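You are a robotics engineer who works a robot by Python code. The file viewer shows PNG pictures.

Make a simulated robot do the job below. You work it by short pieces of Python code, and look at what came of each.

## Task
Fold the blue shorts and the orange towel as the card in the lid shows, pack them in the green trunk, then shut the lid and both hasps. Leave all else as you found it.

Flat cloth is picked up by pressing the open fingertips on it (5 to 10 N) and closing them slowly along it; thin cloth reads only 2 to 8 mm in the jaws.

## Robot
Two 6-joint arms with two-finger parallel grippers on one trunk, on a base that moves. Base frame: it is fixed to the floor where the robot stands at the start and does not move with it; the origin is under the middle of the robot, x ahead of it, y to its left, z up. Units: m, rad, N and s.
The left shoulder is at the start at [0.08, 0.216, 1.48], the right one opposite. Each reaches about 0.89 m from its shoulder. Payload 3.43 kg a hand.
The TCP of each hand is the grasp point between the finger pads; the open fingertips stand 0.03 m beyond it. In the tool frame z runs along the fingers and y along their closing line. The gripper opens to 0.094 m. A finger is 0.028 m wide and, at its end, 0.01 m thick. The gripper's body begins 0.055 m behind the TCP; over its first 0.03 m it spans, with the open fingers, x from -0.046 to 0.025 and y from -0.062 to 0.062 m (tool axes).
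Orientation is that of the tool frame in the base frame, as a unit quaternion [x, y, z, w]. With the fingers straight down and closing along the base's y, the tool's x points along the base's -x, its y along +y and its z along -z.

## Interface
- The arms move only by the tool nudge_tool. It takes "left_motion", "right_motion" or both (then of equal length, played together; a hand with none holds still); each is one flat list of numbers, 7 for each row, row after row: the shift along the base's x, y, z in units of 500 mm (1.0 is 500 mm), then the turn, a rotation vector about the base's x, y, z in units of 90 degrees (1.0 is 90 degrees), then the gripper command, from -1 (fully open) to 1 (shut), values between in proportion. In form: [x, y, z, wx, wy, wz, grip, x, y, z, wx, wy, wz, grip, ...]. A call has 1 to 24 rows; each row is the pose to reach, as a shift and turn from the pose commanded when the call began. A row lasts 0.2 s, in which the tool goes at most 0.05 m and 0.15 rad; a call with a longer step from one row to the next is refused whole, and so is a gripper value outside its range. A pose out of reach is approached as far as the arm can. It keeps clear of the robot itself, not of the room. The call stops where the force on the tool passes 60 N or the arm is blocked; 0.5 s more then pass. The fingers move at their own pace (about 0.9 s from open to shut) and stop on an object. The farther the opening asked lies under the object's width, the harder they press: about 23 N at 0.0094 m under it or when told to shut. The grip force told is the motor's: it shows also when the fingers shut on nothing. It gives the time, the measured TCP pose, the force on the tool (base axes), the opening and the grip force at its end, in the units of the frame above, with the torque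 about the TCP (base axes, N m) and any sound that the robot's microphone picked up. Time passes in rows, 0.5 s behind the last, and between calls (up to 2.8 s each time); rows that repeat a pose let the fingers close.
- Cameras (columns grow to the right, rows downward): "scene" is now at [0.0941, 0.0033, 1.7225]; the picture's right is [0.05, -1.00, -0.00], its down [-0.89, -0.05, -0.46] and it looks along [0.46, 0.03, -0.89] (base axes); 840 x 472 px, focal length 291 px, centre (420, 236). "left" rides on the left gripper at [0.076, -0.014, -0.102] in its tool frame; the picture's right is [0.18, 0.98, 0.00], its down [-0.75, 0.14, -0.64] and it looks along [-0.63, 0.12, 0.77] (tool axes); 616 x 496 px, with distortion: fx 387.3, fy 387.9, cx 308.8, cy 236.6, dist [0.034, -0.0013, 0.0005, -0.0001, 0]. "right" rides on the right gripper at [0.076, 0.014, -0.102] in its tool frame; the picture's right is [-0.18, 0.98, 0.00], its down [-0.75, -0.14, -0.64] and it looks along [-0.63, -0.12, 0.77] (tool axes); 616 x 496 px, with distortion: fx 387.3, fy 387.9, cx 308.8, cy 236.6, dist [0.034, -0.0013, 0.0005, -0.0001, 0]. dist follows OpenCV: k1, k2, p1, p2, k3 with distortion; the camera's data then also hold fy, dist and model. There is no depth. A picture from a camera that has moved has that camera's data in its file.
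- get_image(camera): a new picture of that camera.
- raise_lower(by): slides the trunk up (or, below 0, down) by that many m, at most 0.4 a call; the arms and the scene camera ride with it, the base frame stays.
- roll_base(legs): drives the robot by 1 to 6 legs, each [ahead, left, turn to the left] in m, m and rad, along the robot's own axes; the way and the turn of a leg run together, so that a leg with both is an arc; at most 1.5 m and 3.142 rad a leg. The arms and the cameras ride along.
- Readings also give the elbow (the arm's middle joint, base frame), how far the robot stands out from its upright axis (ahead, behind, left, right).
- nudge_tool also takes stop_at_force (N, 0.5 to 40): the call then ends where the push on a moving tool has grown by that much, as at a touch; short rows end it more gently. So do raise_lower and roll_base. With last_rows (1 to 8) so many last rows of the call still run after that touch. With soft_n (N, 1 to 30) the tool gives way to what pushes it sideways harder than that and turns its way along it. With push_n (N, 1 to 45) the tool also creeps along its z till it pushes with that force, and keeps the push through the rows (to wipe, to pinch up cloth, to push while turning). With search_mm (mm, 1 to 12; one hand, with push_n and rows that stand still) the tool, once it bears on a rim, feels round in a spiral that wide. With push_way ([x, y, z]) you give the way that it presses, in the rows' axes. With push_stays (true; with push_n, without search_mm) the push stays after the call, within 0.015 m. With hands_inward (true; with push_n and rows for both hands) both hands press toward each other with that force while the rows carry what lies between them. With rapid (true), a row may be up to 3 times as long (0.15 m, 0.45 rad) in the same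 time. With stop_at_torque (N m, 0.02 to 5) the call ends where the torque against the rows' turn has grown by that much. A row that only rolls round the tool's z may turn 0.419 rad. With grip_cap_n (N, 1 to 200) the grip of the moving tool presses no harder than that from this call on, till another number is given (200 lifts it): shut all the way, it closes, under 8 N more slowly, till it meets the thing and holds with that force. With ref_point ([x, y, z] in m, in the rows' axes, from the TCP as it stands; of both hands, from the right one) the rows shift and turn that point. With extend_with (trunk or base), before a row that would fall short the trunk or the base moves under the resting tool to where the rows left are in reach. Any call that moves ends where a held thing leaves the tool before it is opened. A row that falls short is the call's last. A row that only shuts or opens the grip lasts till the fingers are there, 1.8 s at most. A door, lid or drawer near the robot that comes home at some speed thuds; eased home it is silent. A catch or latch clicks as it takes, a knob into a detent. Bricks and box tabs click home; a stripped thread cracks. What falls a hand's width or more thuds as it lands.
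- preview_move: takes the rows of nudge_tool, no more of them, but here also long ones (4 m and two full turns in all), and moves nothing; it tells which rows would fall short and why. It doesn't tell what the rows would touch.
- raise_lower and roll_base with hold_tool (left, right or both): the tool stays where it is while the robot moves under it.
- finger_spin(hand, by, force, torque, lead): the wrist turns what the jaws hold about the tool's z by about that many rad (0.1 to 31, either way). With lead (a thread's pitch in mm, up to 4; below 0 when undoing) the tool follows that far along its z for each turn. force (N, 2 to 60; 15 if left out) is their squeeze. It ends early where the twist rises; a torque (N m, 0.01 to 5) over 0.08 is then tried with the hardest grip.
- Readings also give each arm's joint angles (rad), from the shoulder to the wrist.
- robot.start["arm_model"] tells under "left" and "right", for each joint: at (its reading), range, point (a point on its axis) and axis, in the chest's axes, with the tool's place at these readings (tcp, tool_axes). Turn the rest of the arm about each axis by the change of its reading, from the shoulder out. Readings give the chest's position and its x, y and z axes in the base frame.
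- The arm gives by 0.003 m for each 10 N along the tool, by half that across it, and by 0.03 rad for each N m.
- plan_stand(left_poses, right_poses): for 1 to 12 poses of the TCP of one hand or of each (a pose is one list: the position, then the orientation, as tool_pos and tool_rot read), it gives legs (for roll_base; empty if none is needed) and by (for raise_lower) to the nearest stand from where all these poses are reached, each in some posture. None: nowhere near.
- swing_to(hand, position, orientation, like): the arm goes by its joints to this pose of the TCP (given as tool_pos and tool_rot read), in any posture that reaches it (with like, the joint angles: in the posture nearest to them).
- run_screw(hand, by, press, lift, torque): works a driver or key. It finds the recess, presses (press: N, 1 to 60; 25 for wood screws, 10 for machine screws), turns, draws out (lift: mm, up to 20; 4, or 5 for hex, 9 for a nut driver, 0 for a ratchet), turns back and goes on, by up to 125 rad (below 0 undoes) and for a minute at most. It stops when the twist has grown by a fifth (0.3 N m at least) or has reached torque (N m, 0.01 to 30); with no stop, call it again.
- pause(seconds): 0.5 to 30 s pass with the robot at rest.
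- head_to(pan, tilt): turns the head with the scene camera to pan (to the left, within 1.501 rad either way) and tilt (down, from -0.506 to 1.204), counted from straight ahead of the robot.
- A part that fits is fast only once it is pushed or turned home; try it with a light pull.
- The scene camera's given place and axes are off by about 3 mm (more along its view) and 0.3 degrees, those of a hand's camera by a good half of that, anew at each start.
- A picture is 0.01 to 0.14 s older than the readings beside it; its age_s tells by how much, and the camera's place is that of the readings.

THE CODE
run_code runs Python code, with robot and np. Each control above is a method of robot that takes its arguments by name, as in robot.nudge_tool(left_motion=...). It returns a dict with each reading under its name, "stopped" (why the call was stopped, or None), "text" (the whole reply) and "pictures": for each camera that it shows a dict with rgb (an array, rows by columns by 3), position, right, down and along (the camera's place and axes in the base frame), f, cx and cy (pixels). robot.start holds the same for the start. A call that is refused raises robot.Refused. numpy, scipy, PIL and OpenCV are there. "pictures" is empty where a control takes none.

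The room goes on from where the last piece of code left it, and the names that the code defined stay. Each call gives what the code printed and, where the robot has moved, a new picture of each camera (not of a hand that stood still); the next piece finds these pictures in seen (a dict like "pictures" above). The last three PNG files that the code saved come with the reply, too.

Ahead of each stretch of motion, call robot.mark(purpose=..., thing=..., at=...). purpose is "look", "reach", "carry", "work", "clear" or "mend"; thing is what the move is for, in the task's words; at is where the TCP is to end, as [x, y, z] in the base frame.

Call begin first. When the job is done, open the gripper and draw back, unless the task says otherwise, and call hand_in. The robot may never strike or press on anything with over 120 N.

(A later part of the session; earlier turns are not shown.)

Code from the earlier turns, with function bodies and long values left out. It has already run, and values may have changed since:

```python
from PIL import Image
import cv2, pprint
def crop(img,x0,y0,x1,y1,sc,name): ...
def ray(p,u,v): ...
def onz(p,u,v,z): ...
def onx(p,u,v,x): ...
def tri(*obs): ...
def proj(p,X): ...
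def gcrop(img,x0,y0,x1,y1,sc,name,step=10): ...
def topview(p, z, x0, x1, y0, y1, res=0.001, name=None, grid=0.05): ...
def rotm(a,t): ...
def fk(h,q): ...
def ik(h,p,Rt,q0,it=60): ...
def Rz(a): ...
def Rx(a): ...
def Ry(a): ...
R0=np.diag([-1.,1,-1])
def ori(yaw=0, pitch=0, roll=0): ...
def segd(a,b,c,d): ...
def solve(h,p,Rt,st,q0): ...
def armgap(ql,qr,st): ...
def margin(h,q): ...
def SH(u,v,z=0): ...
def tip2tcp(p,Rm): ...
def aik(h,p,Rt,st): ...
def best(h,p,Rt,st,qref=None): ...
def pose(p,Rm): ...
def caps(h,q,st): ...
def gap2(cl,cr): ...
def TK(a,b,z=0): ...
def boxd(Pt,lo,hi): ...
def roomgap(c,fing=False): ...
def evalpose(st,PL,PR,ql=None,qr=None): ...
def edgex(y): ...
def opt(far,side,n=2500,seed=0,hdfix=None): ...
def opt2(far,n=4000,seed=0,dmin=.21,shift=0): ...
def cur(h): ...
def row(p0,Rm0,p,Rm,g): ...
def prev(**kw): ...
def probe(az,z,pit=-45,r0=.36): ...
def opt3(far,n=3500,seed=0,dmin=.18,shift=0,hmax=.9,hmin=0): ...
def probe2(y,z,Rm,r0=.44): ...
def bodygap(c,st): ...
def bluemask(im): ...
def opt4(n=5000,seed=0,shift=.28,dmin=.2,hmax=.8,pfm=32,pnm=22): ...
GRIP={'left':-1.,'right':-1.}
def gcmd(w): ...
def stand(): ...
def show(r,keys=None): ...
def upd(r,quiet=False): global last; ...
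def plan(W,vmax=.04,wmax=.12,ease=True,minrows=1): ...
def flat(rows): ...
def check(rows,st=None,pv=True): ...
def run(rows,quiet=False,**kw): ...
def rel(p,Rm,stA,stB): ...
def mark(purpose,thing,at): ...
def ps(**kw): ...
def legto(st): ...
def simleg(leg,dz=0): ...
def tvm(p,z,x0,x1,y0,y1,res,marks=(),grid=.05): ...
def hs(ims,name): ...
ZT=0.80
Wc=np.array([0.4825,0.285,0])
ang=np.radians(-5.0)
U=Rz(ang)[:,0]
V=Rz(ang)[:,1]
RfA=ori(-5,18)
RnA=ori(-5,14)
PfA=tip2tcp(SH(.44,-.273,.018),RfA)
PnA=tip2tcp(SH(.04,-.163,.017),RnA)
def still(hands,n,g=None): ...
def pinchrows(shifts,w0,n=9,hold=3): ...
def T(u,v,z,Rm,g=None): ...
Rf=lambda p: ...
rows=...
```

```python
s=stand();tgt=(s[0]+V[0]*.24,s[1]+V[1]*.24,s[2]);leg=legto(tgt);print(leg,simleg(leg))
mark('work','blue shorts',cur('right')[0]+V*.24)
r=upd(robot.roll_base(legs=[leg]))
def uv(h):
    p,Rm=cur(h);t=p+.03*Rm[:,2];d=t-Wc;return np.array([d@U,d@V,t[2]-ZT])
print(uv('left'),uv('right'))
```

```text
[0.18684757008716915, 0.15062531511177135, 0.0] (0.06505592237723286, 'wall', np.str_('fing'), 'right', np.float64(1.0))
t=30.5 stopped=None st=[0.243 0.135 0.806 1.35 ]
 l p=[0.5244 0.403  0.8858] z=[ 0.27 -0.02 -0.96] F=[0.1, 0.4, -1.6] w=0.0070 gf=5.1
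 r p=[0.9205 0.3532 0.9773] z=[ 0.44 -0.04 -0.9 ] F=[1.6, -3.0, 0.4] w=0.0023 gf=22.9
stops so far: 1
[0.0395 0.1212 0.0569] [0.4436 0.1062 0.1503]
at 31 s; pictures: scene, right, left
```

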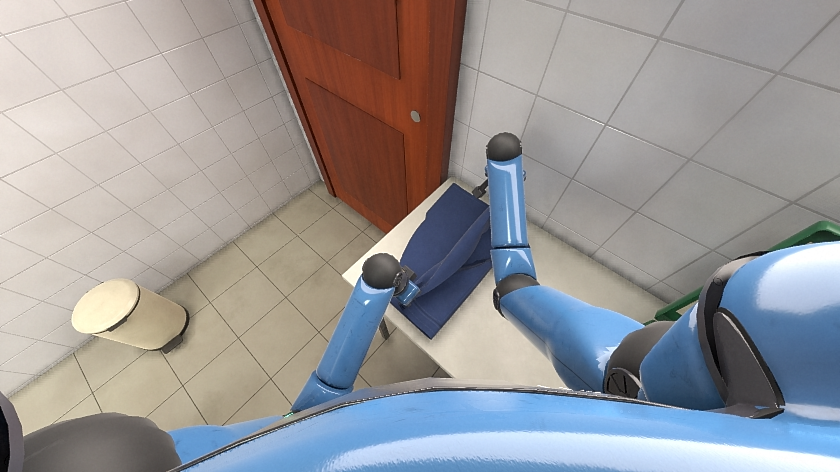

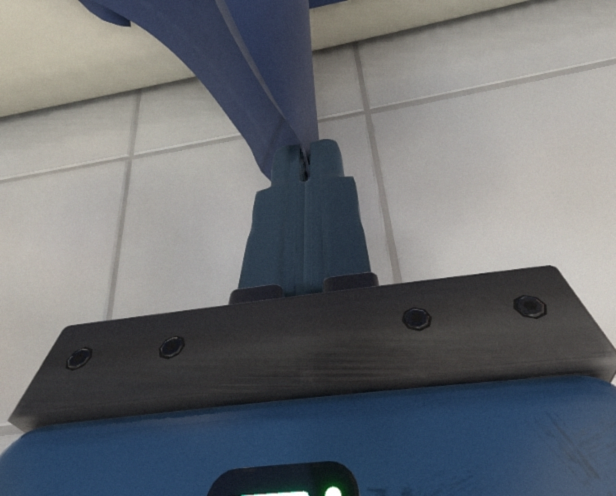

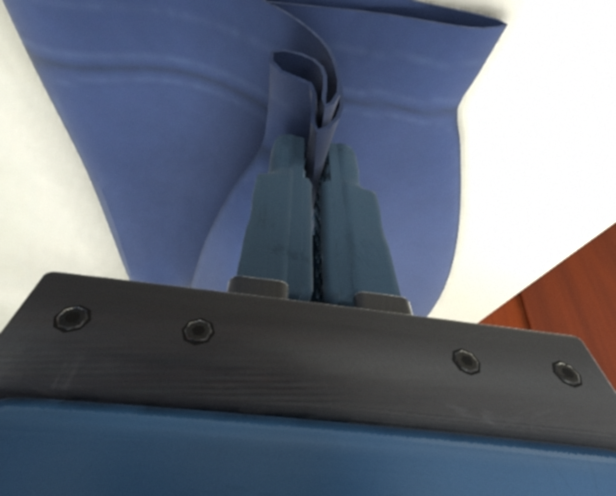

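```python
mk=[SH(.485,.32),SH(0,.195),SH(0,0),SH(.285,0),SH(.04,.143),SH(.439,.252)]
a=tvm(seen['scene'],.805,.42,1.05,.05,.65,.001,mk);b=tvm(seen['left'],.805,.42,.8,.2,.6,.0007,mk);hs([a,b],'a.png')
for roll in(0,-10,-20):
  for cz in(1.35,1.31,1.27):
    Rm=ori(-5,36,roll);st=stand()[:3]+(cz,)
    e,i=evalpose(st,T(.04,.143,.018,ori(-5,16,-25))[:2],T(.439,.252,.02,Rm)[:2]);print(roll,cz,round(e,3),i and (i['m'],i['g'],i['a'],i['b'],i['bd']))
```

```text
0 1.35 0.027 ((np.float64(0.2559266317909732), np.float64(0.08981463613218721)), (np.float64(0.1664227755757261), np.str_('body'), np.str_('fore')), (0.062336516126041325, 'table', np.str_('body')), (0.06409355281531018, 'table', np.str_('cam')), 0.05824164086572481)
0 1.31 0.045 ((np.float64(0.1497090299263255), np.float64(0.2820981303022141)), (np.float64(0.14347291857391192), np.str_('body'), np.str_('fore')), (0.06233579615607934, 'table', np.str_('body')), (0.06407486726211567, 'table', np.str_('cam')), 0.05992977070392029)
0 1.27 0.013 ((np.float64(0.044942507977123736), np.float64(0.4550850341253787)), (np.float64(0.12782258392595286), np.str_('body'), np.str_('fore')), (0.062335649275077204, 'table', np.str_('body')), (0.06406437566452941, 'table', np.str_('cam')), 0.06370213244438587)
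-10 1.35 -1 None
-10 1.31 0.005 ((np.float64(0.1497090299263255), np.float64(0.016718213351859523)), (np.float64(0.16759496738235014), np.str_('body'), np.str_('fore')), (0.06233579615607934, 'table', np.str_('body')), (0.0606904010117111, 'table', np.str_('cam')), 0.05992977070392029)
-10 1.27 0.013 ((np.float64(0.044942507977123736), np.float64(0.18454159650614588)), (np.float64(0.1345380892637031), np.str_('body'), np.str_('fore')), (0.062335649275077204, 'table', np.str_('body')), (0.06066686131977563, 'table', np.str_('cam')), 0.06370213244438587)
-20 1.35 -1 None
-20 1.31 -1 None
-20 1.27 -1 None
at 31 s; pictures: a.png
```

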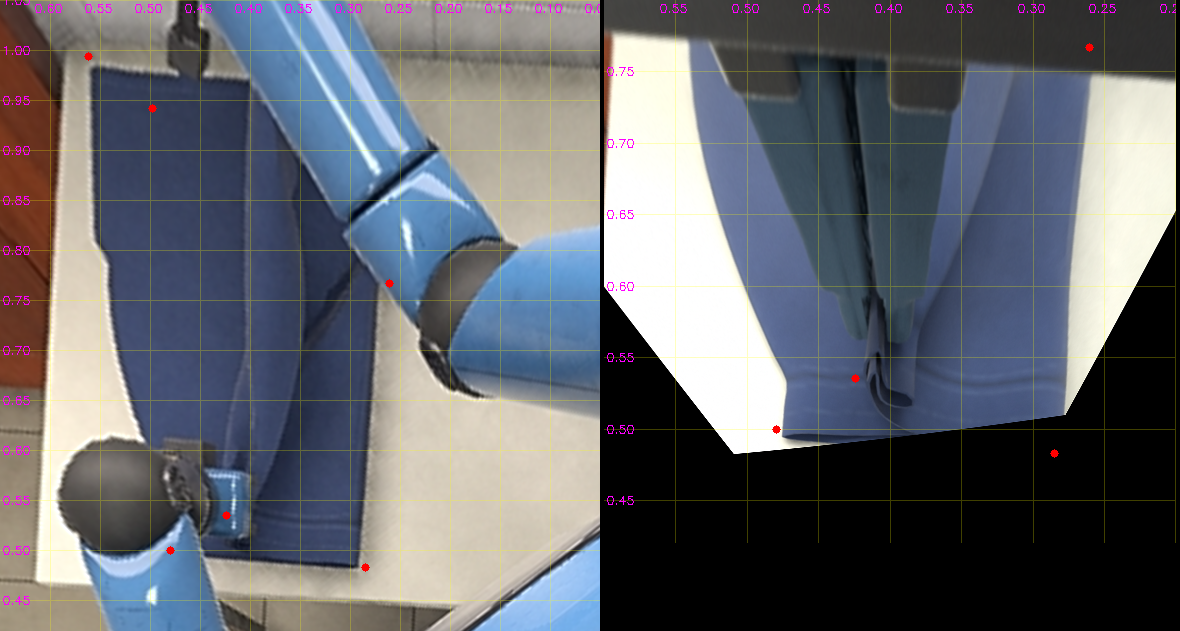

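```python
rows=plan({'left':[T(.039,.128,.058,ori(-5,16,-12)),T(.038,.136,.056,ori(-5,16,-25))],
           'right':[T(.438,.19,.125,Rf(30)),T(.434,.246,.058,Rf(33))]},vmax=.025);check(rows)
mark('work','blue shorts',rows['right'][-1][0]-[0,0,.04])
r=run(rows)
if not r['stopped']:r=upd(robot.raise_lower(by=-0.04))
print(uv('left'),uv('right'))
```

```text
rows 9 room L (0.1, 'table', 'body', '8') R (0.079, 'wall', 'body', '0') arms (0.138, 'body', 'upper', '3') margin {'left': 0.16, 'right': 0.3} jump 0.12
preview: every row is in reach
t=33.7 stopped=None st=[0.243 0.137 0.807 1.35 ]
 l p=[0.5256 0.4312 0.8821] z=[ 0.24 -0.43 -0.87] F=[-0.9, 0.5, 0.8] w=0.0070 gf=4.9
 r p=[0.9201 0.4939 0.8828] z=[ 0.54 -0.05 -0.84] F=[-0.7, -2.0, 0.9] w=0.0023 gf=22.8
left joints allow a turn about the tool's z of: [2.618, -3.316] |right joints allow a turn about the tool's z of: [1.92, -4.014] |stops so far: 1
t=35.2 stopped=None st=[0.242 0.137 0.807 1.309]
 l p=[0.5256 0.4312 0.8432] z=[ 0.24 -0.43 -0.87] F=[-1.0, 1.3, 2.2] w=0.0070 gf=5.2
 r p=[0.9202 0.494  0.8432] z=[ 0.54 -0.05 -0.84] F=[0.2, -2.6, 0.6] w=0.0023 gf=23.3
stops so far: 1
[0.0386 0.1373 0.0171] [0.4341 0.2463 0.018 ]
at 35 s; pictures: scene, right, left
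```

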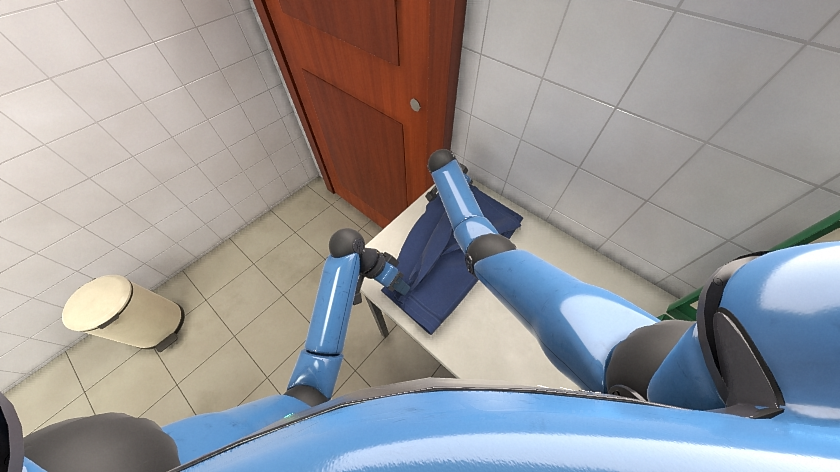

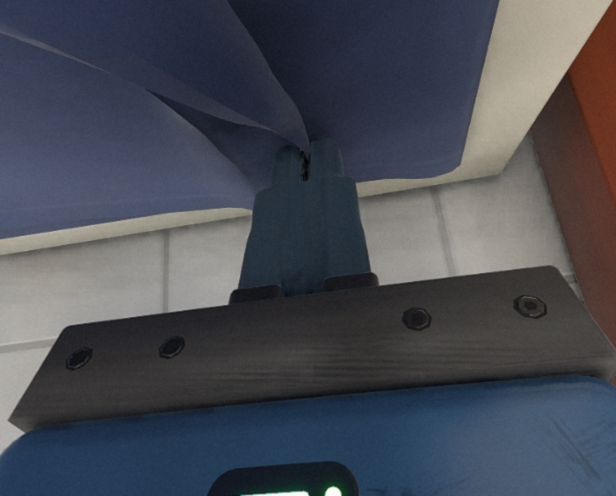

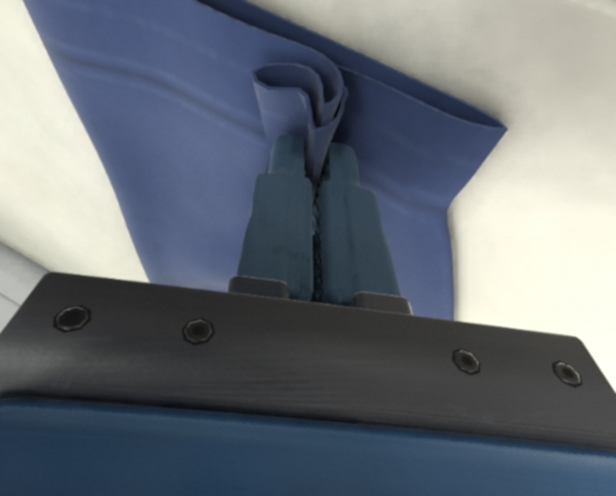

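```python
g=gcmd(.036)
rows=plan({'left':[T(.039,.146,.019,ori(-5,16,-15),gcmd(.018)),T(.039,.156,.019,ori(-5,16,-6),g),T(.039,.205,.02,ori(-5,16,-3),g),T(.03,.225,.09,ori(-5,16,0),g)],
           'right':[T(.434,.254,.018,Rf(35),gcmd(.018)),T(.434,.264,.019,Rf(37),g),T(.43,.305,.023,Rf(41),g),T(.40,.30,.10,Rf(41),g)]},vmax=.012)
check(rows)
```

```text
rows 16 room L (0.067, 'table', 'body', '0') R (0.057, 'table', 'cam', '5') arms (0.108, 'body', 'fore', '15') margin {'left': 0.04, 'right': -1.0} jump 0.15
preview: right hand would fall short: row 8 (row 8: the arm is stretched; short by 0.006 m and 0.017 rad; another posture of the arm reaches the last pose; with extend_with the robot looks for a place from which the rows are in reach)
at 35 s; pictures: scene
```

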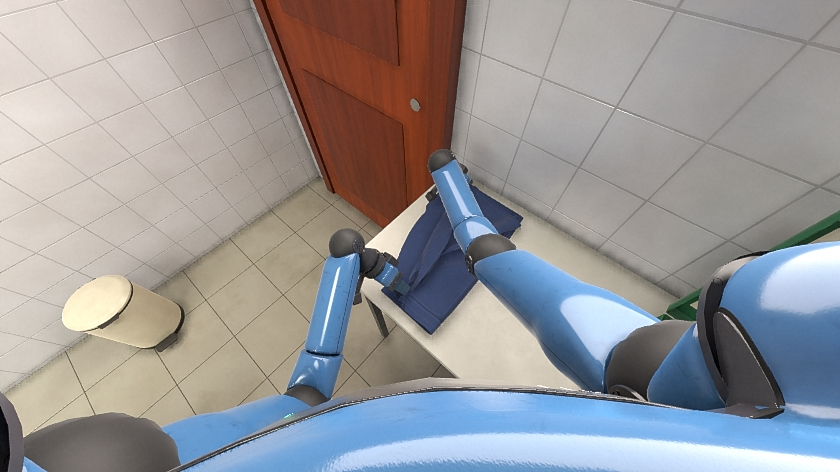

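```python
rows=plan({'left':[T(.039,.146,.019,ori(-5,16,-15),gcmd(.018)),T(.039,.156,.019,ori(-5,16,-6),g),T(.039,.205,.02,ori(-5,16,-3),g),T(.03,.225,.08,ori(-5,19,0),g)],
           'right':[T(.434,.254,.018,ori(-5,34,2),gcmd(.018)),T(.434,.264,.02,ori(-5,35,5),g),T(.432,.312,.024,ori(-5,36,14),g),T(.42,.305,.09,ori(-5,36,14),g)]},vmax=.012)
check(rows)
mark('clear','blue shorts',rows['right'][-1][0])
r=run(rows)
```

```text
rows 15 room L (0.067, 'table', 'body', '0') R (0.067, 'table', 'cam', '2') arms (0.134, 'body', 'fore', '2') margin {'left': 0.12, 'right': 0.21} jump 0.11
preview: every row is in reach
t=38.7 stopped=None st=[0.243 0.137 0.807 1.309]
 l p=[0.522  0.5068 0.9075] z=[ 0.32 -0.03 -0.95] F=[-0.5, 0.8, -0.6] w=0.0363 gf=0.2
 r p=[0.9093 0.5477 0.9133] z=[ 0.61  0.14 -0.78] F=[0.3, -3.3, -0.9] w=0.0363 gf=0.1
left joints allow a turn about the tool's z of: [2.443, -3.491] |right joints allow a turn about the tool's z of: [1.745, -4.014] |stops so far: 1
at 39 s; pictures: scene, right, left
```

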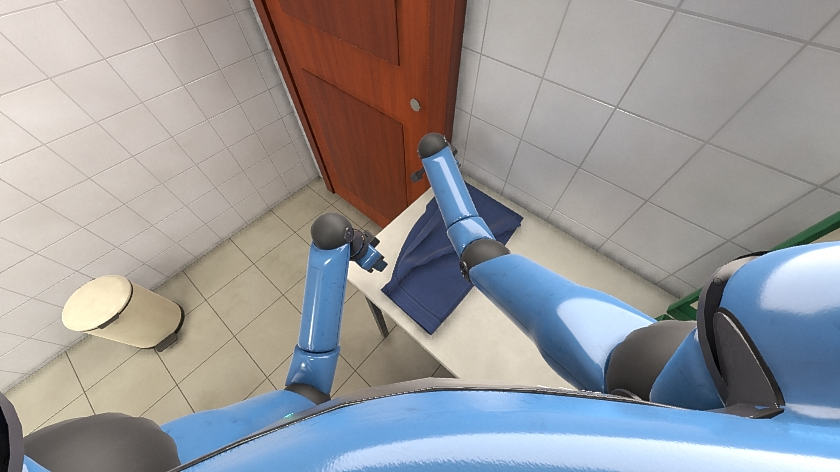

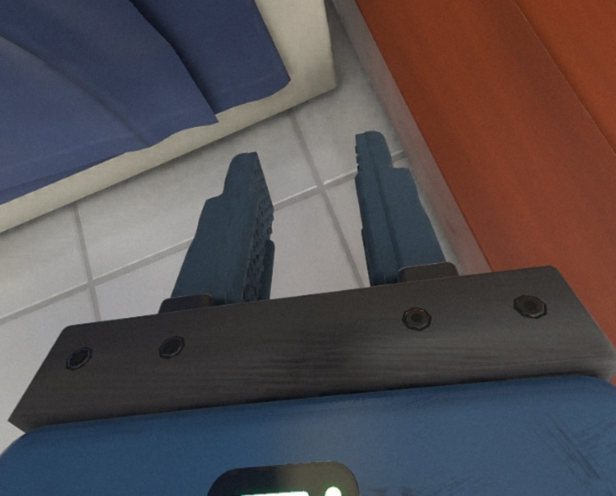

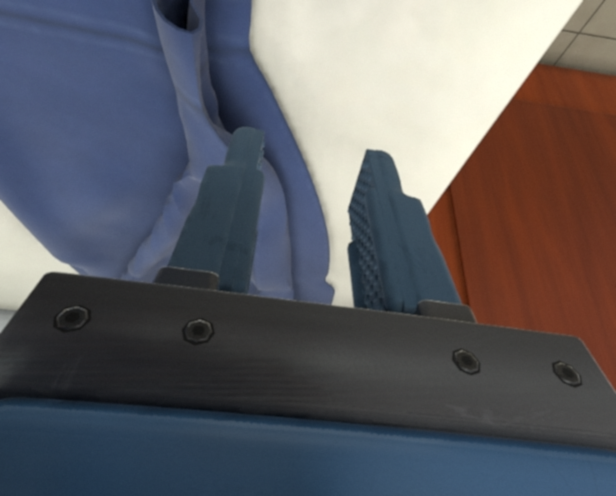

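```python
def enh(im,gam=.6):return (255*(im/255.)**gam).astype(np.uint8)
def savg(cam='scene',n=4):
    ps=[robot.get_image(camera=cam)['pictures'][cam] for i in range(n)]
    p=dict(ps[-1]);p['rgb']=np.mean([q['rgb'] for q in ps],0).astype(np.uint8);return p
Sx=savg()
crop(enh(Sx['rgb']),360,170,540,345,6,'a.png')
a=enh(tvm(Sx,.81,.42,1.05,.15,.65,.001));b=enh(tvm(seen['left'],.81,.42,1.05,.15,.65,.001));c=enh(tvm(seen['right'],.81,.42,1.05,.15,.65,.001));hs([a,b,c],'b.png')
```

```text
at 39 s; pictures: a.png, b.png
```

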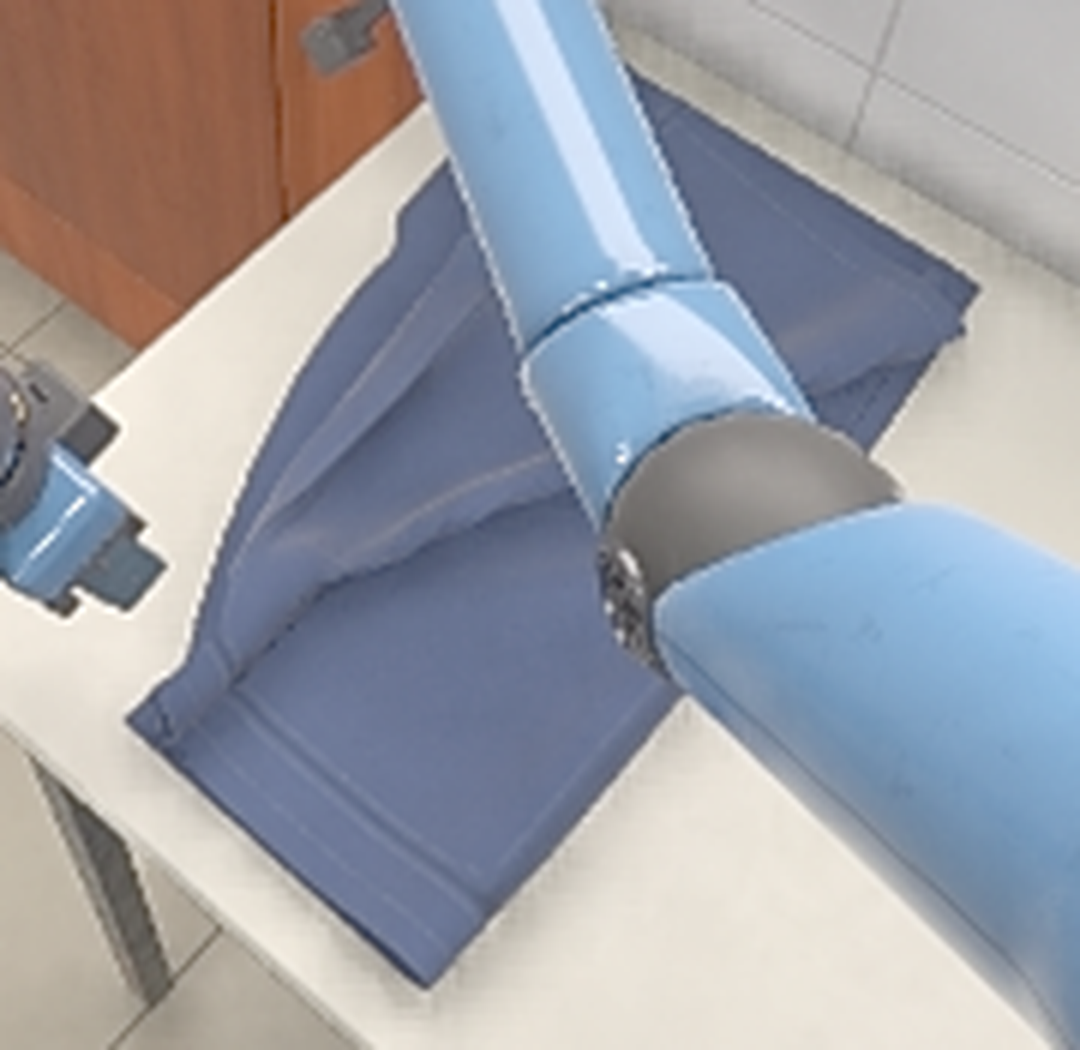

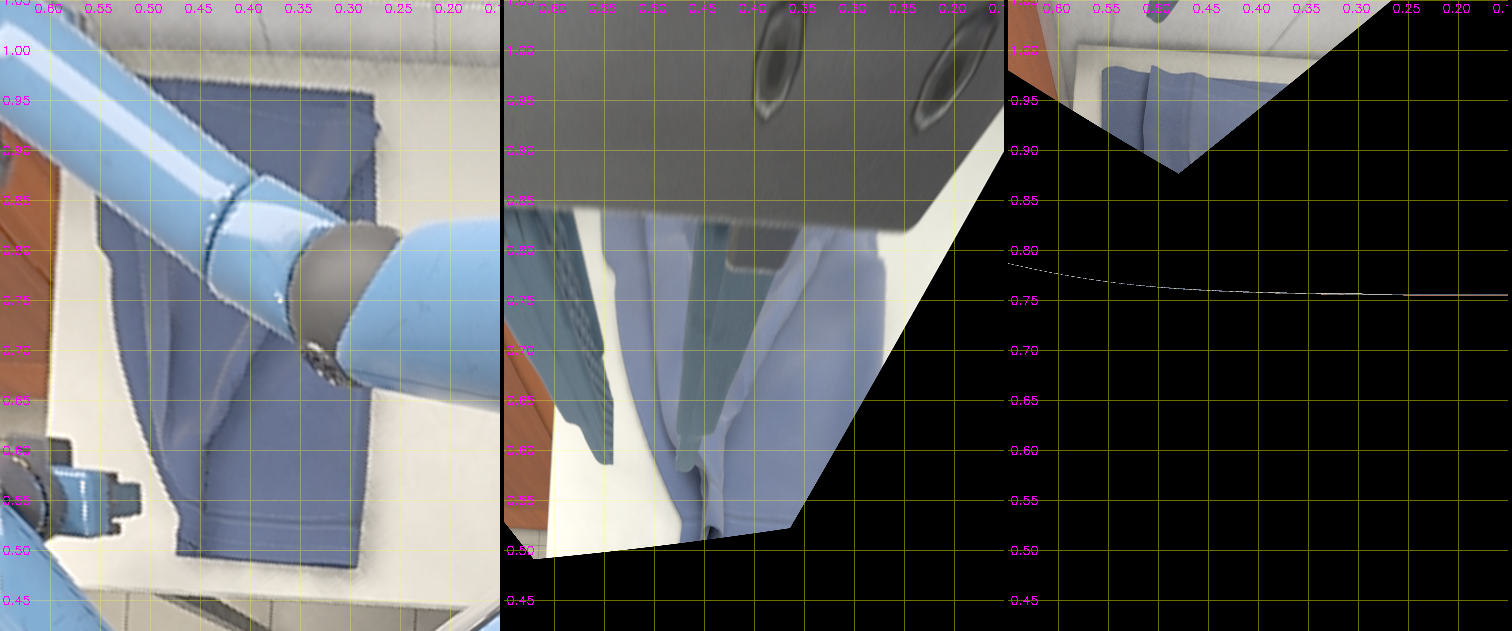

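```python
def oriy(yaw,lean=0,side=0):
    # yawed hand; lean>0: fingers swing forward (table axes), side>0: fingers swing left
    return Rz(np.radians(-5))@Ry(-np.radians(lean))@Rx(np.radians(side))@Rz(np.radians(yaw))@R0
s=stand();stC=(0.235,0.135,-0.087,s[3])
RL=oriy(-90,18,12);RR=oriy(-90,12,0)
hl=T(.19,.33,.075,RL);hr=T(.22,-.10,.075,RR)
for nm,a,b in(('hover',hl,hr),('pinch',T(.27,.245,.01,oriy(-90)),T(.27,.045,.01,oriy(-90))),('stroke0',T(.27,.205,.01,oriy(-90)),T(.27,.045,.01,oriy(-90)))):
    e,i=evalpose(stC,a[:2],b[:2]);print(nm,round(e,3),i)
l0=rel(*hl[:2],stC,s);r0=rel(*hr[:2],stC,s);print(l0[0],r0[0])
G1=gcmd(.07)
rows=plan({'left':[(l0[0],l0[1],G1)],'right':[(r0[0],r0[1],G1)]});check(rows)
```

```text
hover 0.018 {'g': (np.float64(0.22123391776741733), np.str_('fore'), np.str_('cam')), 'a': (0.10944283655203821, 'table', np.str_('upper')), 'b': (0.06320616133409288, 'tkF', np.str_('upper')), 'bd': 0.05579235729848918, 'm': (np.float64(0.2363588722742096), np.float64(0.058525478676904275)), 'ql': array([ 0.714 ,  0.103 ,  0.    ,  2.0414,  0.0417, -1.7708, -2.2357]), 'qr': array([-0.7229,  0.2978,  0.    ,  1.8126, -0.1486, -1.9486,  2.2279])}
pinch 0.034 {'g': (np.float64(0.05881176350419561), np.str_('wrist'), np.str_('cam')), 'a': (0.08224220784260619, 'table', np.str_('body')), 'b': (0.08222711139590702, 'table', np.str_('body')), 'bd': 0.1132936252867293, 'm': (np.float64(0.1145634783961551), np.float64(0.24105446500031436)), 'ql': array([ 0.4413,  0.3398,  0.    ,  1.5527,  0.    , -1.8926, -2.0123]), 'qr': array([-0.7945,  0.8084,  0.    ,  0.7514, -0.    , -1.5599,  2.3656])}
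stroke0 0.019 {'g': (np.float64(0.019203898035198022), np.str_('wrist'), np.str_('cam')), 'a': (0.08224428168072309, 'table', np.str_('body')), 'b': (0.08222711139590702, 'table', np.str_('body')), 'bd': 0.1132936252867293, 'm': (np.float64(0.094178173046507), np.float64(0.24105446500031436)), 'ql': array([ 0.3613,  0.297 ,  0.    ,  1.616 ,  0.    , -1.913 , -1.9324]), 'qr': array([-0.7945,  0.8084,  0.    ,  0.7514, -0.    , -1.5599,  2.3656])}
[0.1726 0.7787 0.9029] [0.5011 0.509  0.9043]
rows 13 room L (0.147, 'table', 'body', '1') R (0.119, 'table', 'upper', '12') arms (0.15, 'body', 'fore', '0') margin {'left': 0.01, 'right': 0.06} jump 0.16
preview: every row is in reach
at 39 s; pictures: scene
```

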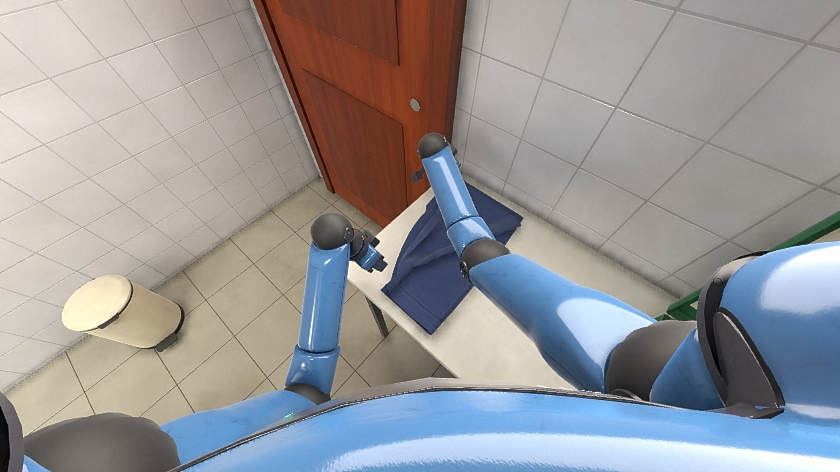

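```python
mark('reach','blue shorts',hl[0])
r=run(rows)
leg=legto(stC);print(leg,simleg(leg))
if simleg(leg)[0]>0.03: upd(robot.roll_base(legs=[leg]))
```

```text
t=41.8 stopped=None st=[0.243 0.137 0.807 1.309]
 l p=[0.1727 0.7785 0.9025] z=[ 0.06  0.36 -0.93] F=[-1.8, 1.3, -0.4] w=0.0698 gf=0.1
 r p=[0.5011 0.5091 0.9039] z=[ 0.14  0.15 -0.98] F=[2.2, 0.0, 2.4] w=0.0702 gf=0.0
left joints allow a turn about the tool's z of: [0.698, -5.236] |right joints allow a turn about the tool's z of: [0.698, -5.236] |stops so far: 1
[-0.008120209513770326, 0.0007342885736349983, -0.8935421934345529] (0.06333679778775811, 'tkF', np.str_('upper'), 'right', np.float64(1.0))
t=44.6 stopped=None st=[ 0.235  0.135 -0.071  1.309]
 l p=[0.6836 0.5983 0.9024] z=[ 0.32  0.19 -0.93] F=[0.4, 2.6, 0.8] w=0.0698 gf=0.0
 r p=[0.6865 0.1737 0.904 ] z=[ 0.21 -0.02 -0.98] F=[-0.5, -2.8, 0.8] w=0.0702 gf=0.2
stops so far: 1
at 45 s; pictures: scene, right, left
```

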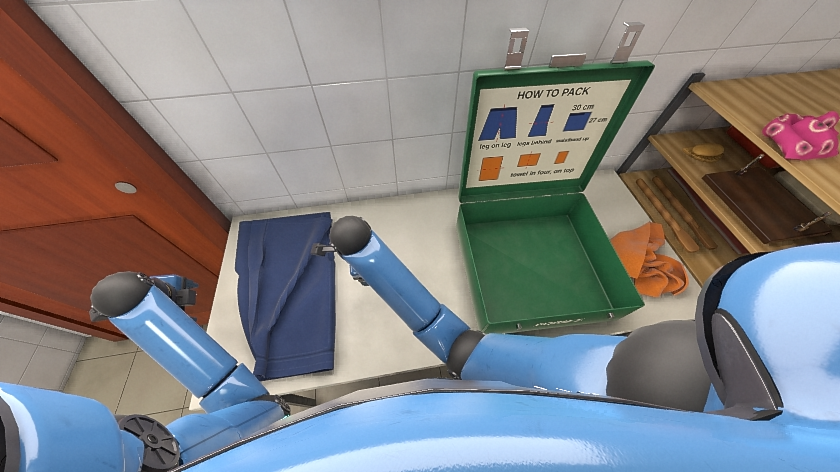

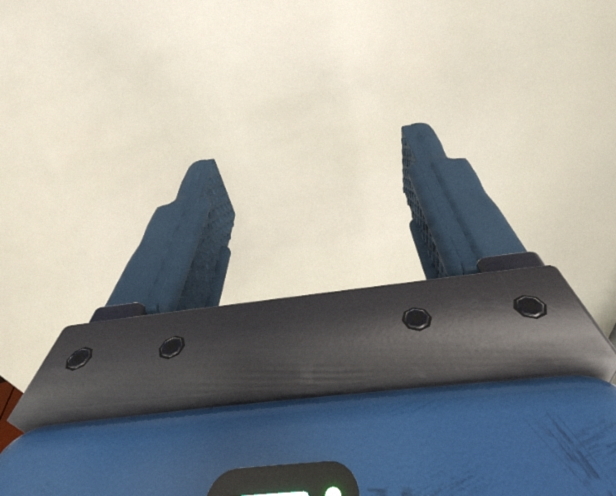

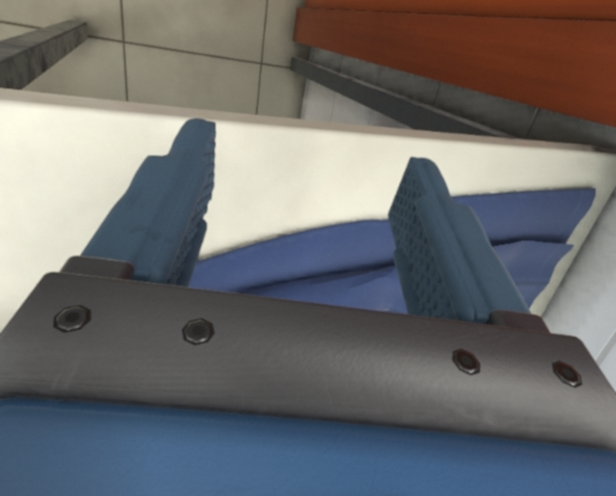

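```python
def uvview(p,z,u0,u1,v0,v1,res=.001,grid=.05,O=None,a=None,marks=()):
    O=Wc if O is None else O;a=ang if a is None else a;Uu=Rz(a)[:,0];Vv=Rz(a)[:,1]
    us=np.arange(u1,u0,-res);vs=np.arange(v1,v0,-res);A,B=np.meshgrid(us,vs,indexing='ij')
    pts=np.array([O[0],O[1],z])+A.reshape(-1,1)*Uu+B.reshape(-1,1)*Vv
    q=proj(p,pts).reshape(A.shape+(2,)).astype(np.float32)
    dep=((pts-np.array(p['position']))@np.array(p['along'])).reshape(A.shape);q[dep<.03]=-100
    im=enh(cv2.remap(p['rgb'],q[...,0],q[...,1],cv2.INTER_CUBIC),.7)
    if grid:
        ov=im.copy();gu=np.arange(np.ceil(u0/grid)*grid,u1,grid);gv=np.arange(np.ceil(v0/grid)*grid,v1,grid)
        for x in gu:r=int(round((u1-x)/res));cv2.line(ov,(0,r),(im.shape[1],r),(255,255,0),1)
        for y in gv:c=int(round((v1-y)/res));cv2.line(ov,(c,0),(c,im.shape[0]),(255,255,0),1)
        im=cv2.addWeighted(im,.8,ov,.2,0)
        for x in gu:cv2.putText(im,'%.2f'%x,(2,int(round((u1-x)/res))+4),0,.4,(255,0,255),1)
        for y in gv:cv2.putText(im,'%.2f'%y,(int(round((v1-y)/res))-16,12),0,.4,(255,0,255),1)
    for m in marks:cv2.circle(im,(int((v1-m[1])/res),int((u1-m[0])/res)),3,(255,0,0),-1)
    return im
S4=savg()
crop(enh(S4['rgb']),220,200,360,390,6,'a.png')
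hs([uvview(S4,.808,-.05,.53,-.05,.38,.0006),uvview(seen['left'],.808,-.05,.53,-.05,.38,.0006)],'b.png')
crop(enh(S4['rgb']),460,15,665,200,5,'c.png')
```

```text
at 45 s; pictures: a.png, b.png, c.png
```

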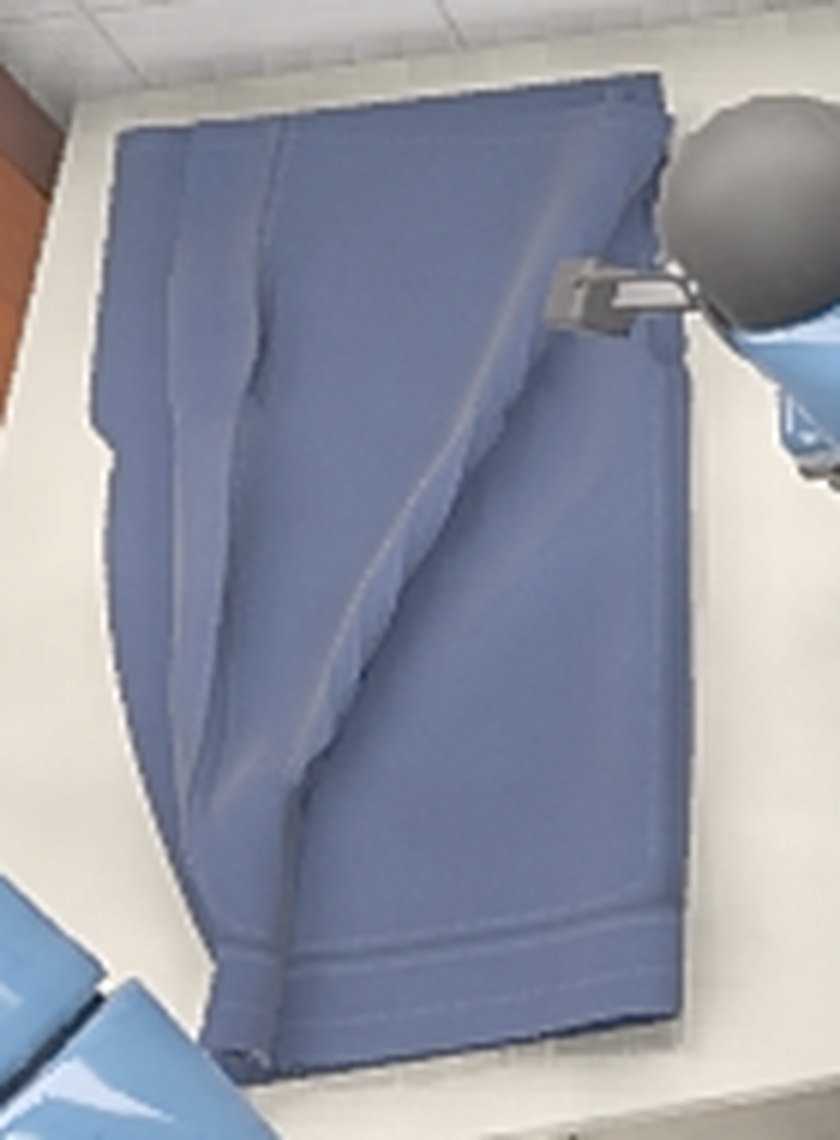

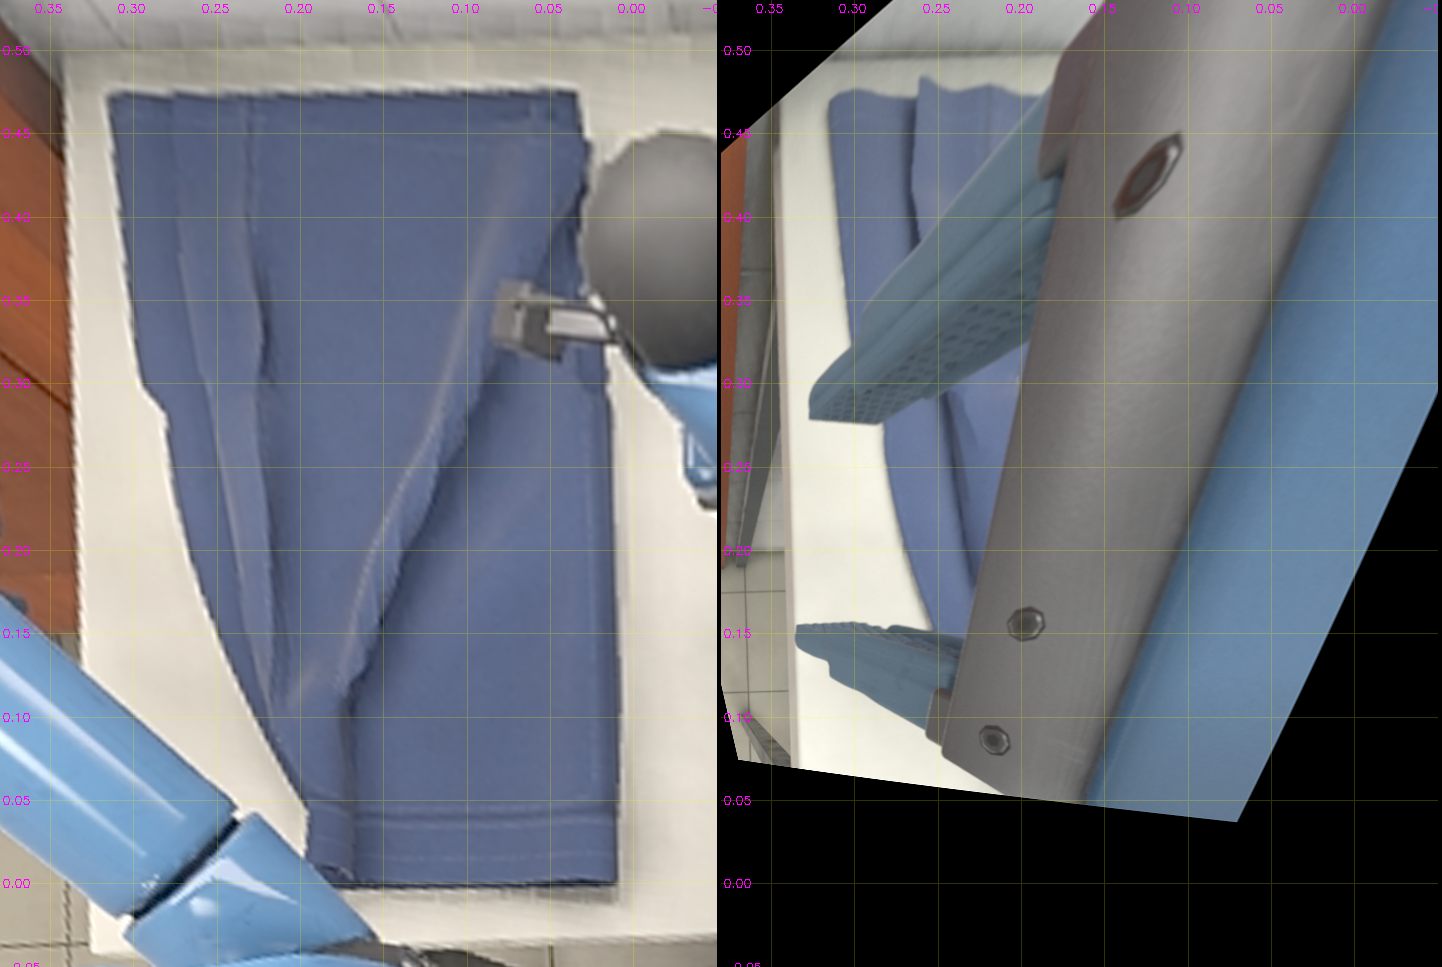

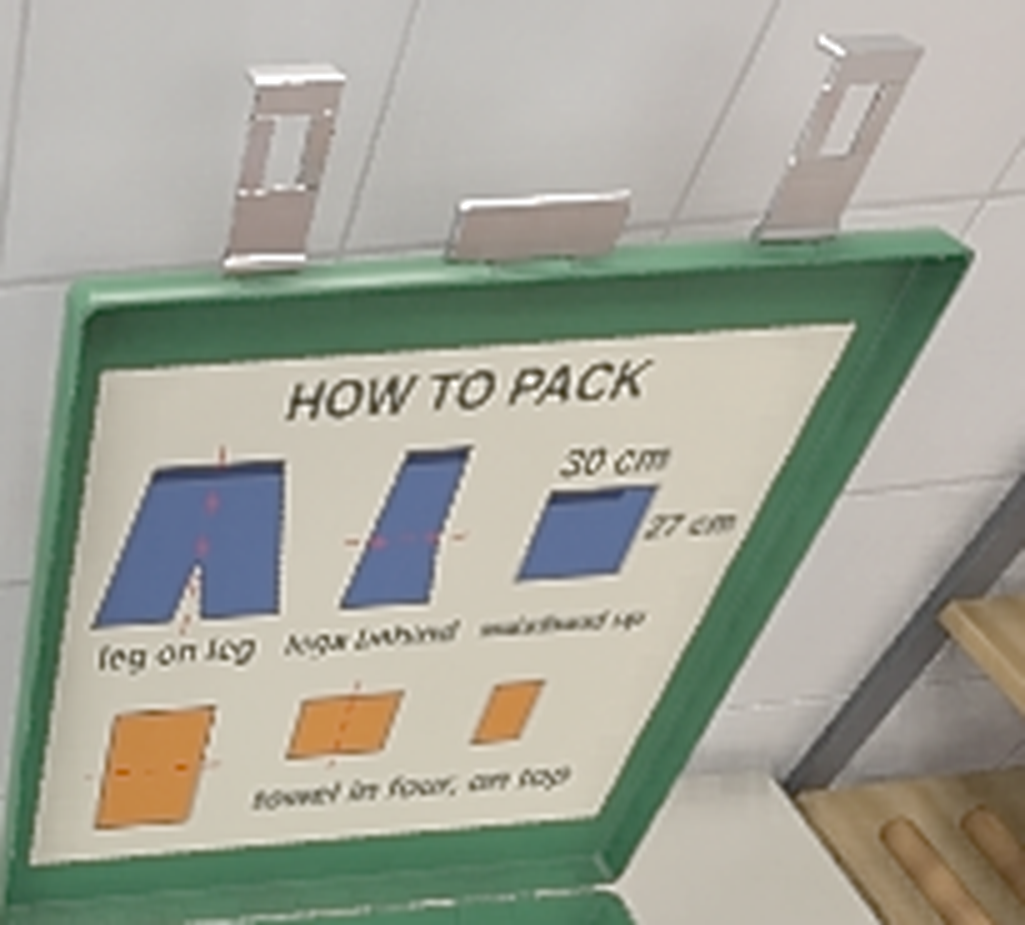

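```python
RV=oriy(-90);RLs=oriy(-90,0,-4)
rows=plan({'left':[T(.26,.245,.06,oriy(-90,8,0)),T(.27,.228,.024,RLs)],'right':[T(.262,.02,.06,oriy(-90,4,0)),T(.27,.045,.024,RV)]},vmax=.035);check(rows)
mark('reach','blue shorts',rows['left'][-1][0])
r=run(rows)
r=run(still(['left','right'],8),push_n=5,push_way=[0,0,-1]);print(uv('left'),uv('right'))
```

```text
rows 7 room L (0.097, 'table', 'body', '6') R (0.067, 'tkF', 'upper', '0') arms (0.052, 'wrist', 'cam', '6') margin {'left': 0.04, 'right': 0.07} jump 0.2
preview: every row is in reach
t=46.4 stopped=None st=[ 0.235  0.134 -0.07   1.309]
 l p=[0.7711 0.4902 0.8541] z=[-0.01 -0.07 -1.  ] F=[-1.0, 0.8, 0.2] w=0.0698 gf=0.0
 r p=[0.7555 0.3065 0.8541] z=[ 0.  0. -1.] F=[-1.0, -1.6, 0.1] w=0.0702 gf=0.1
left joints allow a turn about the tool's z of: [0.873, -4.887] |right joints allow a turn about the tool's z of: [0.524, -5.236] |stops so far: 1
t=48.3 stopped=None st=[ 0.235  0.134 -0.07   1.309]
 l p=[0.7715 0.4905 0.8403] z=[-0.01 -0.07 -1.  ] F=[0.8, 1.5, 1.1] w=0.0698 gf=0.0
 r p=[0.7558 0.3064 0.8455] z=[ 0.  0. -1.] F=[-0.1, -1.5, 1.6] w=0.0702 gf=0.0
left joints allow a turn about the tool's z of: [0.873, -4.887] |right joints allow a turn about the tool's z of: [0.524, -5.236] |stops so far: 1
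[0.27   0.2278 0.0104] [0.2704 0.0452 0.0155]
at 48 s; pictures: scene, right, left
```

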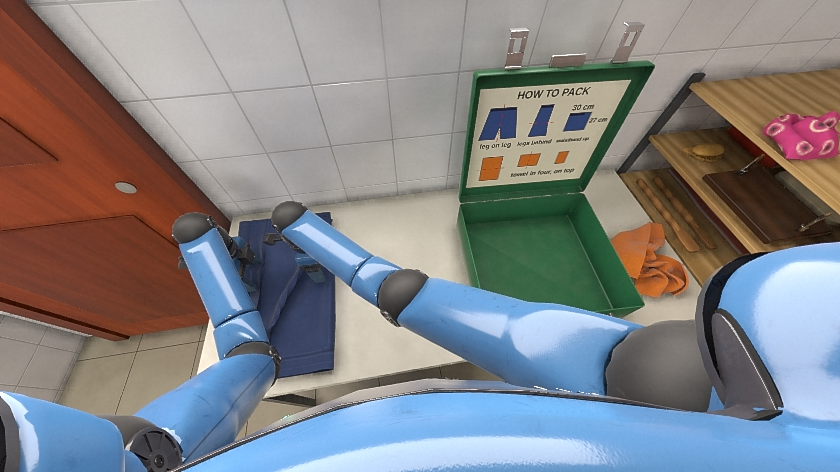

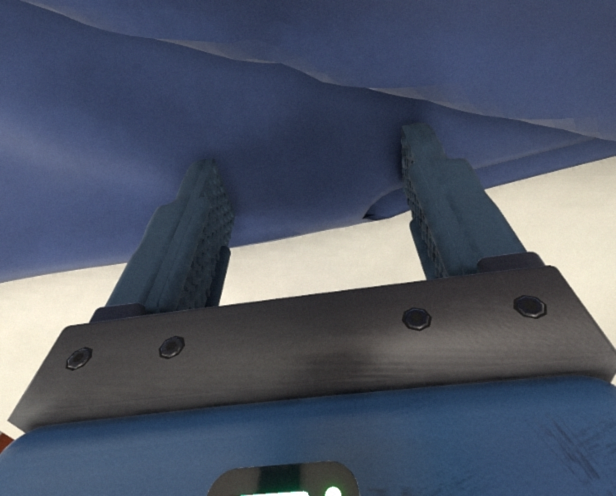

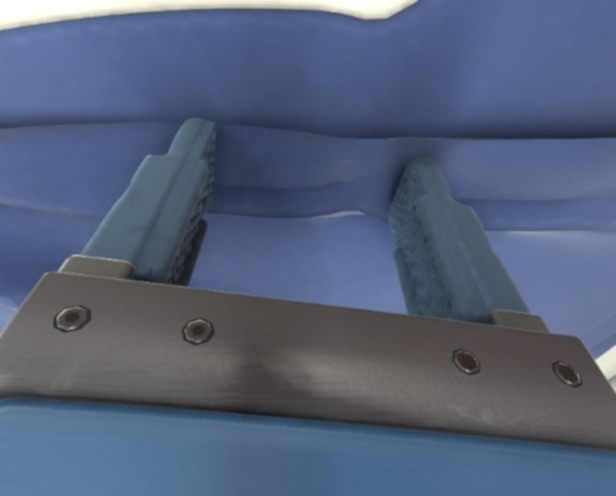

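```python
pl,Rl=cur('left');pr,Rr_=cur('right');dz=np.array([0,0,1.])
rl=[(pl-dz*.001,Rl,G1),(pl-dz*.002,Rl,G1),(pl-dz*.002,Rl,G1),(pl-dz*.002,Rl,G1)]+[(pl-dz*.002+V*.035*f,Rl,G1) for f in np.linspace(0,1,8)[1:]]
rr=[(pr-dz*.004,Rr_,G1)]+[(pr-dz*.008,Rr_,G1)]*10
mark('work','blue shorts',rl[-1][0])
r=run({'left':rl,'right':rr},push_n=5,push_way=[0,0,-1]);print(uv('left'),uv('right'))
```

```text
t=51.1 stopped=None st=[ 0.235  0.134 -0.07   1.309]
 l p=[0.774  0.5249 0.8337] z=[-0.   -0.07 -1.  ] F=[1.0, -0.9, 3.9] w=0.0698 gf=0.0
 r p=[0.7555 0.3061 0.8357] z=[ 0.  0. -1.] F=[1.1, -0.9, 4.9] w=0.0702 gf=0.0
left joints allow a turn about the tool's z of: [0.873, -5.061] |right joints allow a turn about the tool's z of: [0.524, -5.236] |stops so far: 1
[0.2696 0.2623 0.0038] [0.2702 0.0449 0.0057]
at 51 s; pictures: scene, right, left
```

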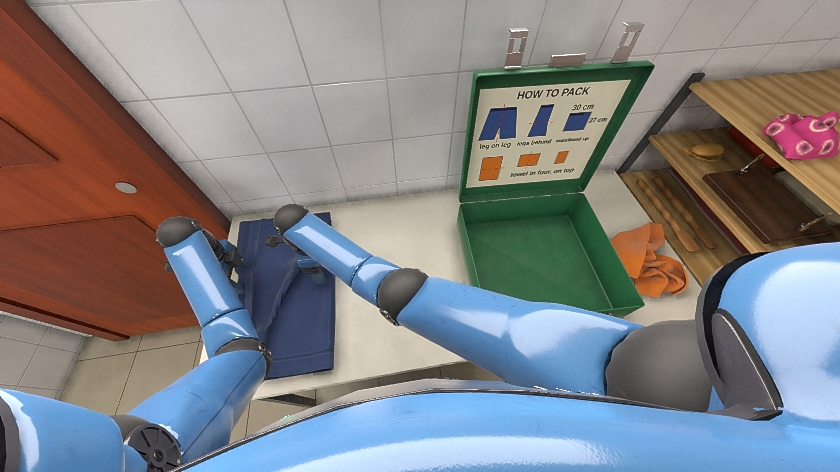

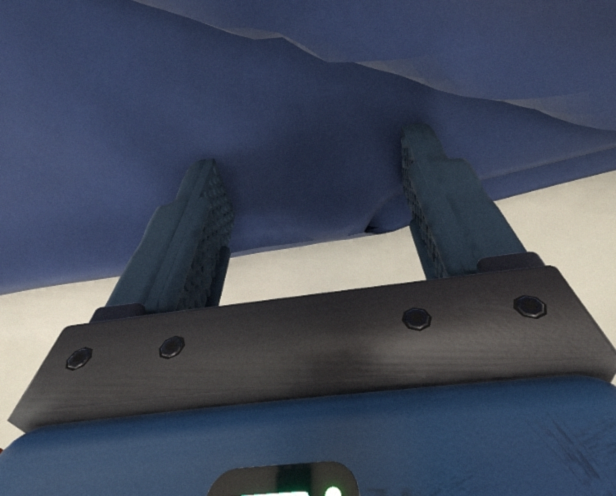

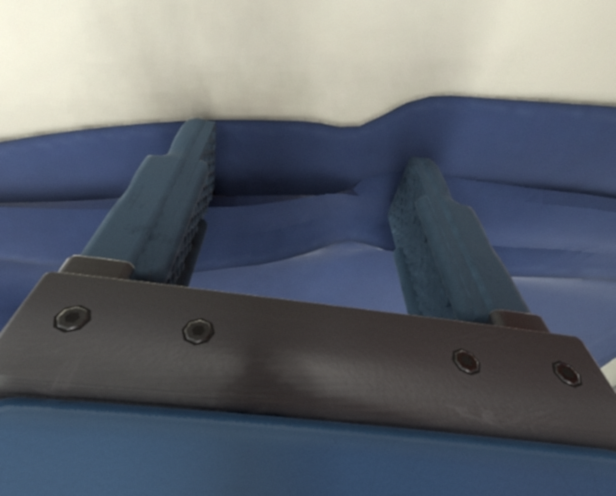

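```python
S5=savg();L5=savg('left');R5=savg('right')
hs([uvview(S5,.808,-.05,.53,-.05,.38,.0008),uvview(L5,.808,.1,.45,.12,.34,.0005),uvview(R5,.808,.1,.45,-.05,.17,.0005)],'b.png')
Image.fromarray(enh(L5['rgb'],.7)).resize((1232,992)).save('a.png')
Image.fromarray(enh(R5['rgb'],.6)).resize((1232,992)).save('c.png')
```

```text
at 51 s; pictures: b.png, a.png, c.png
```

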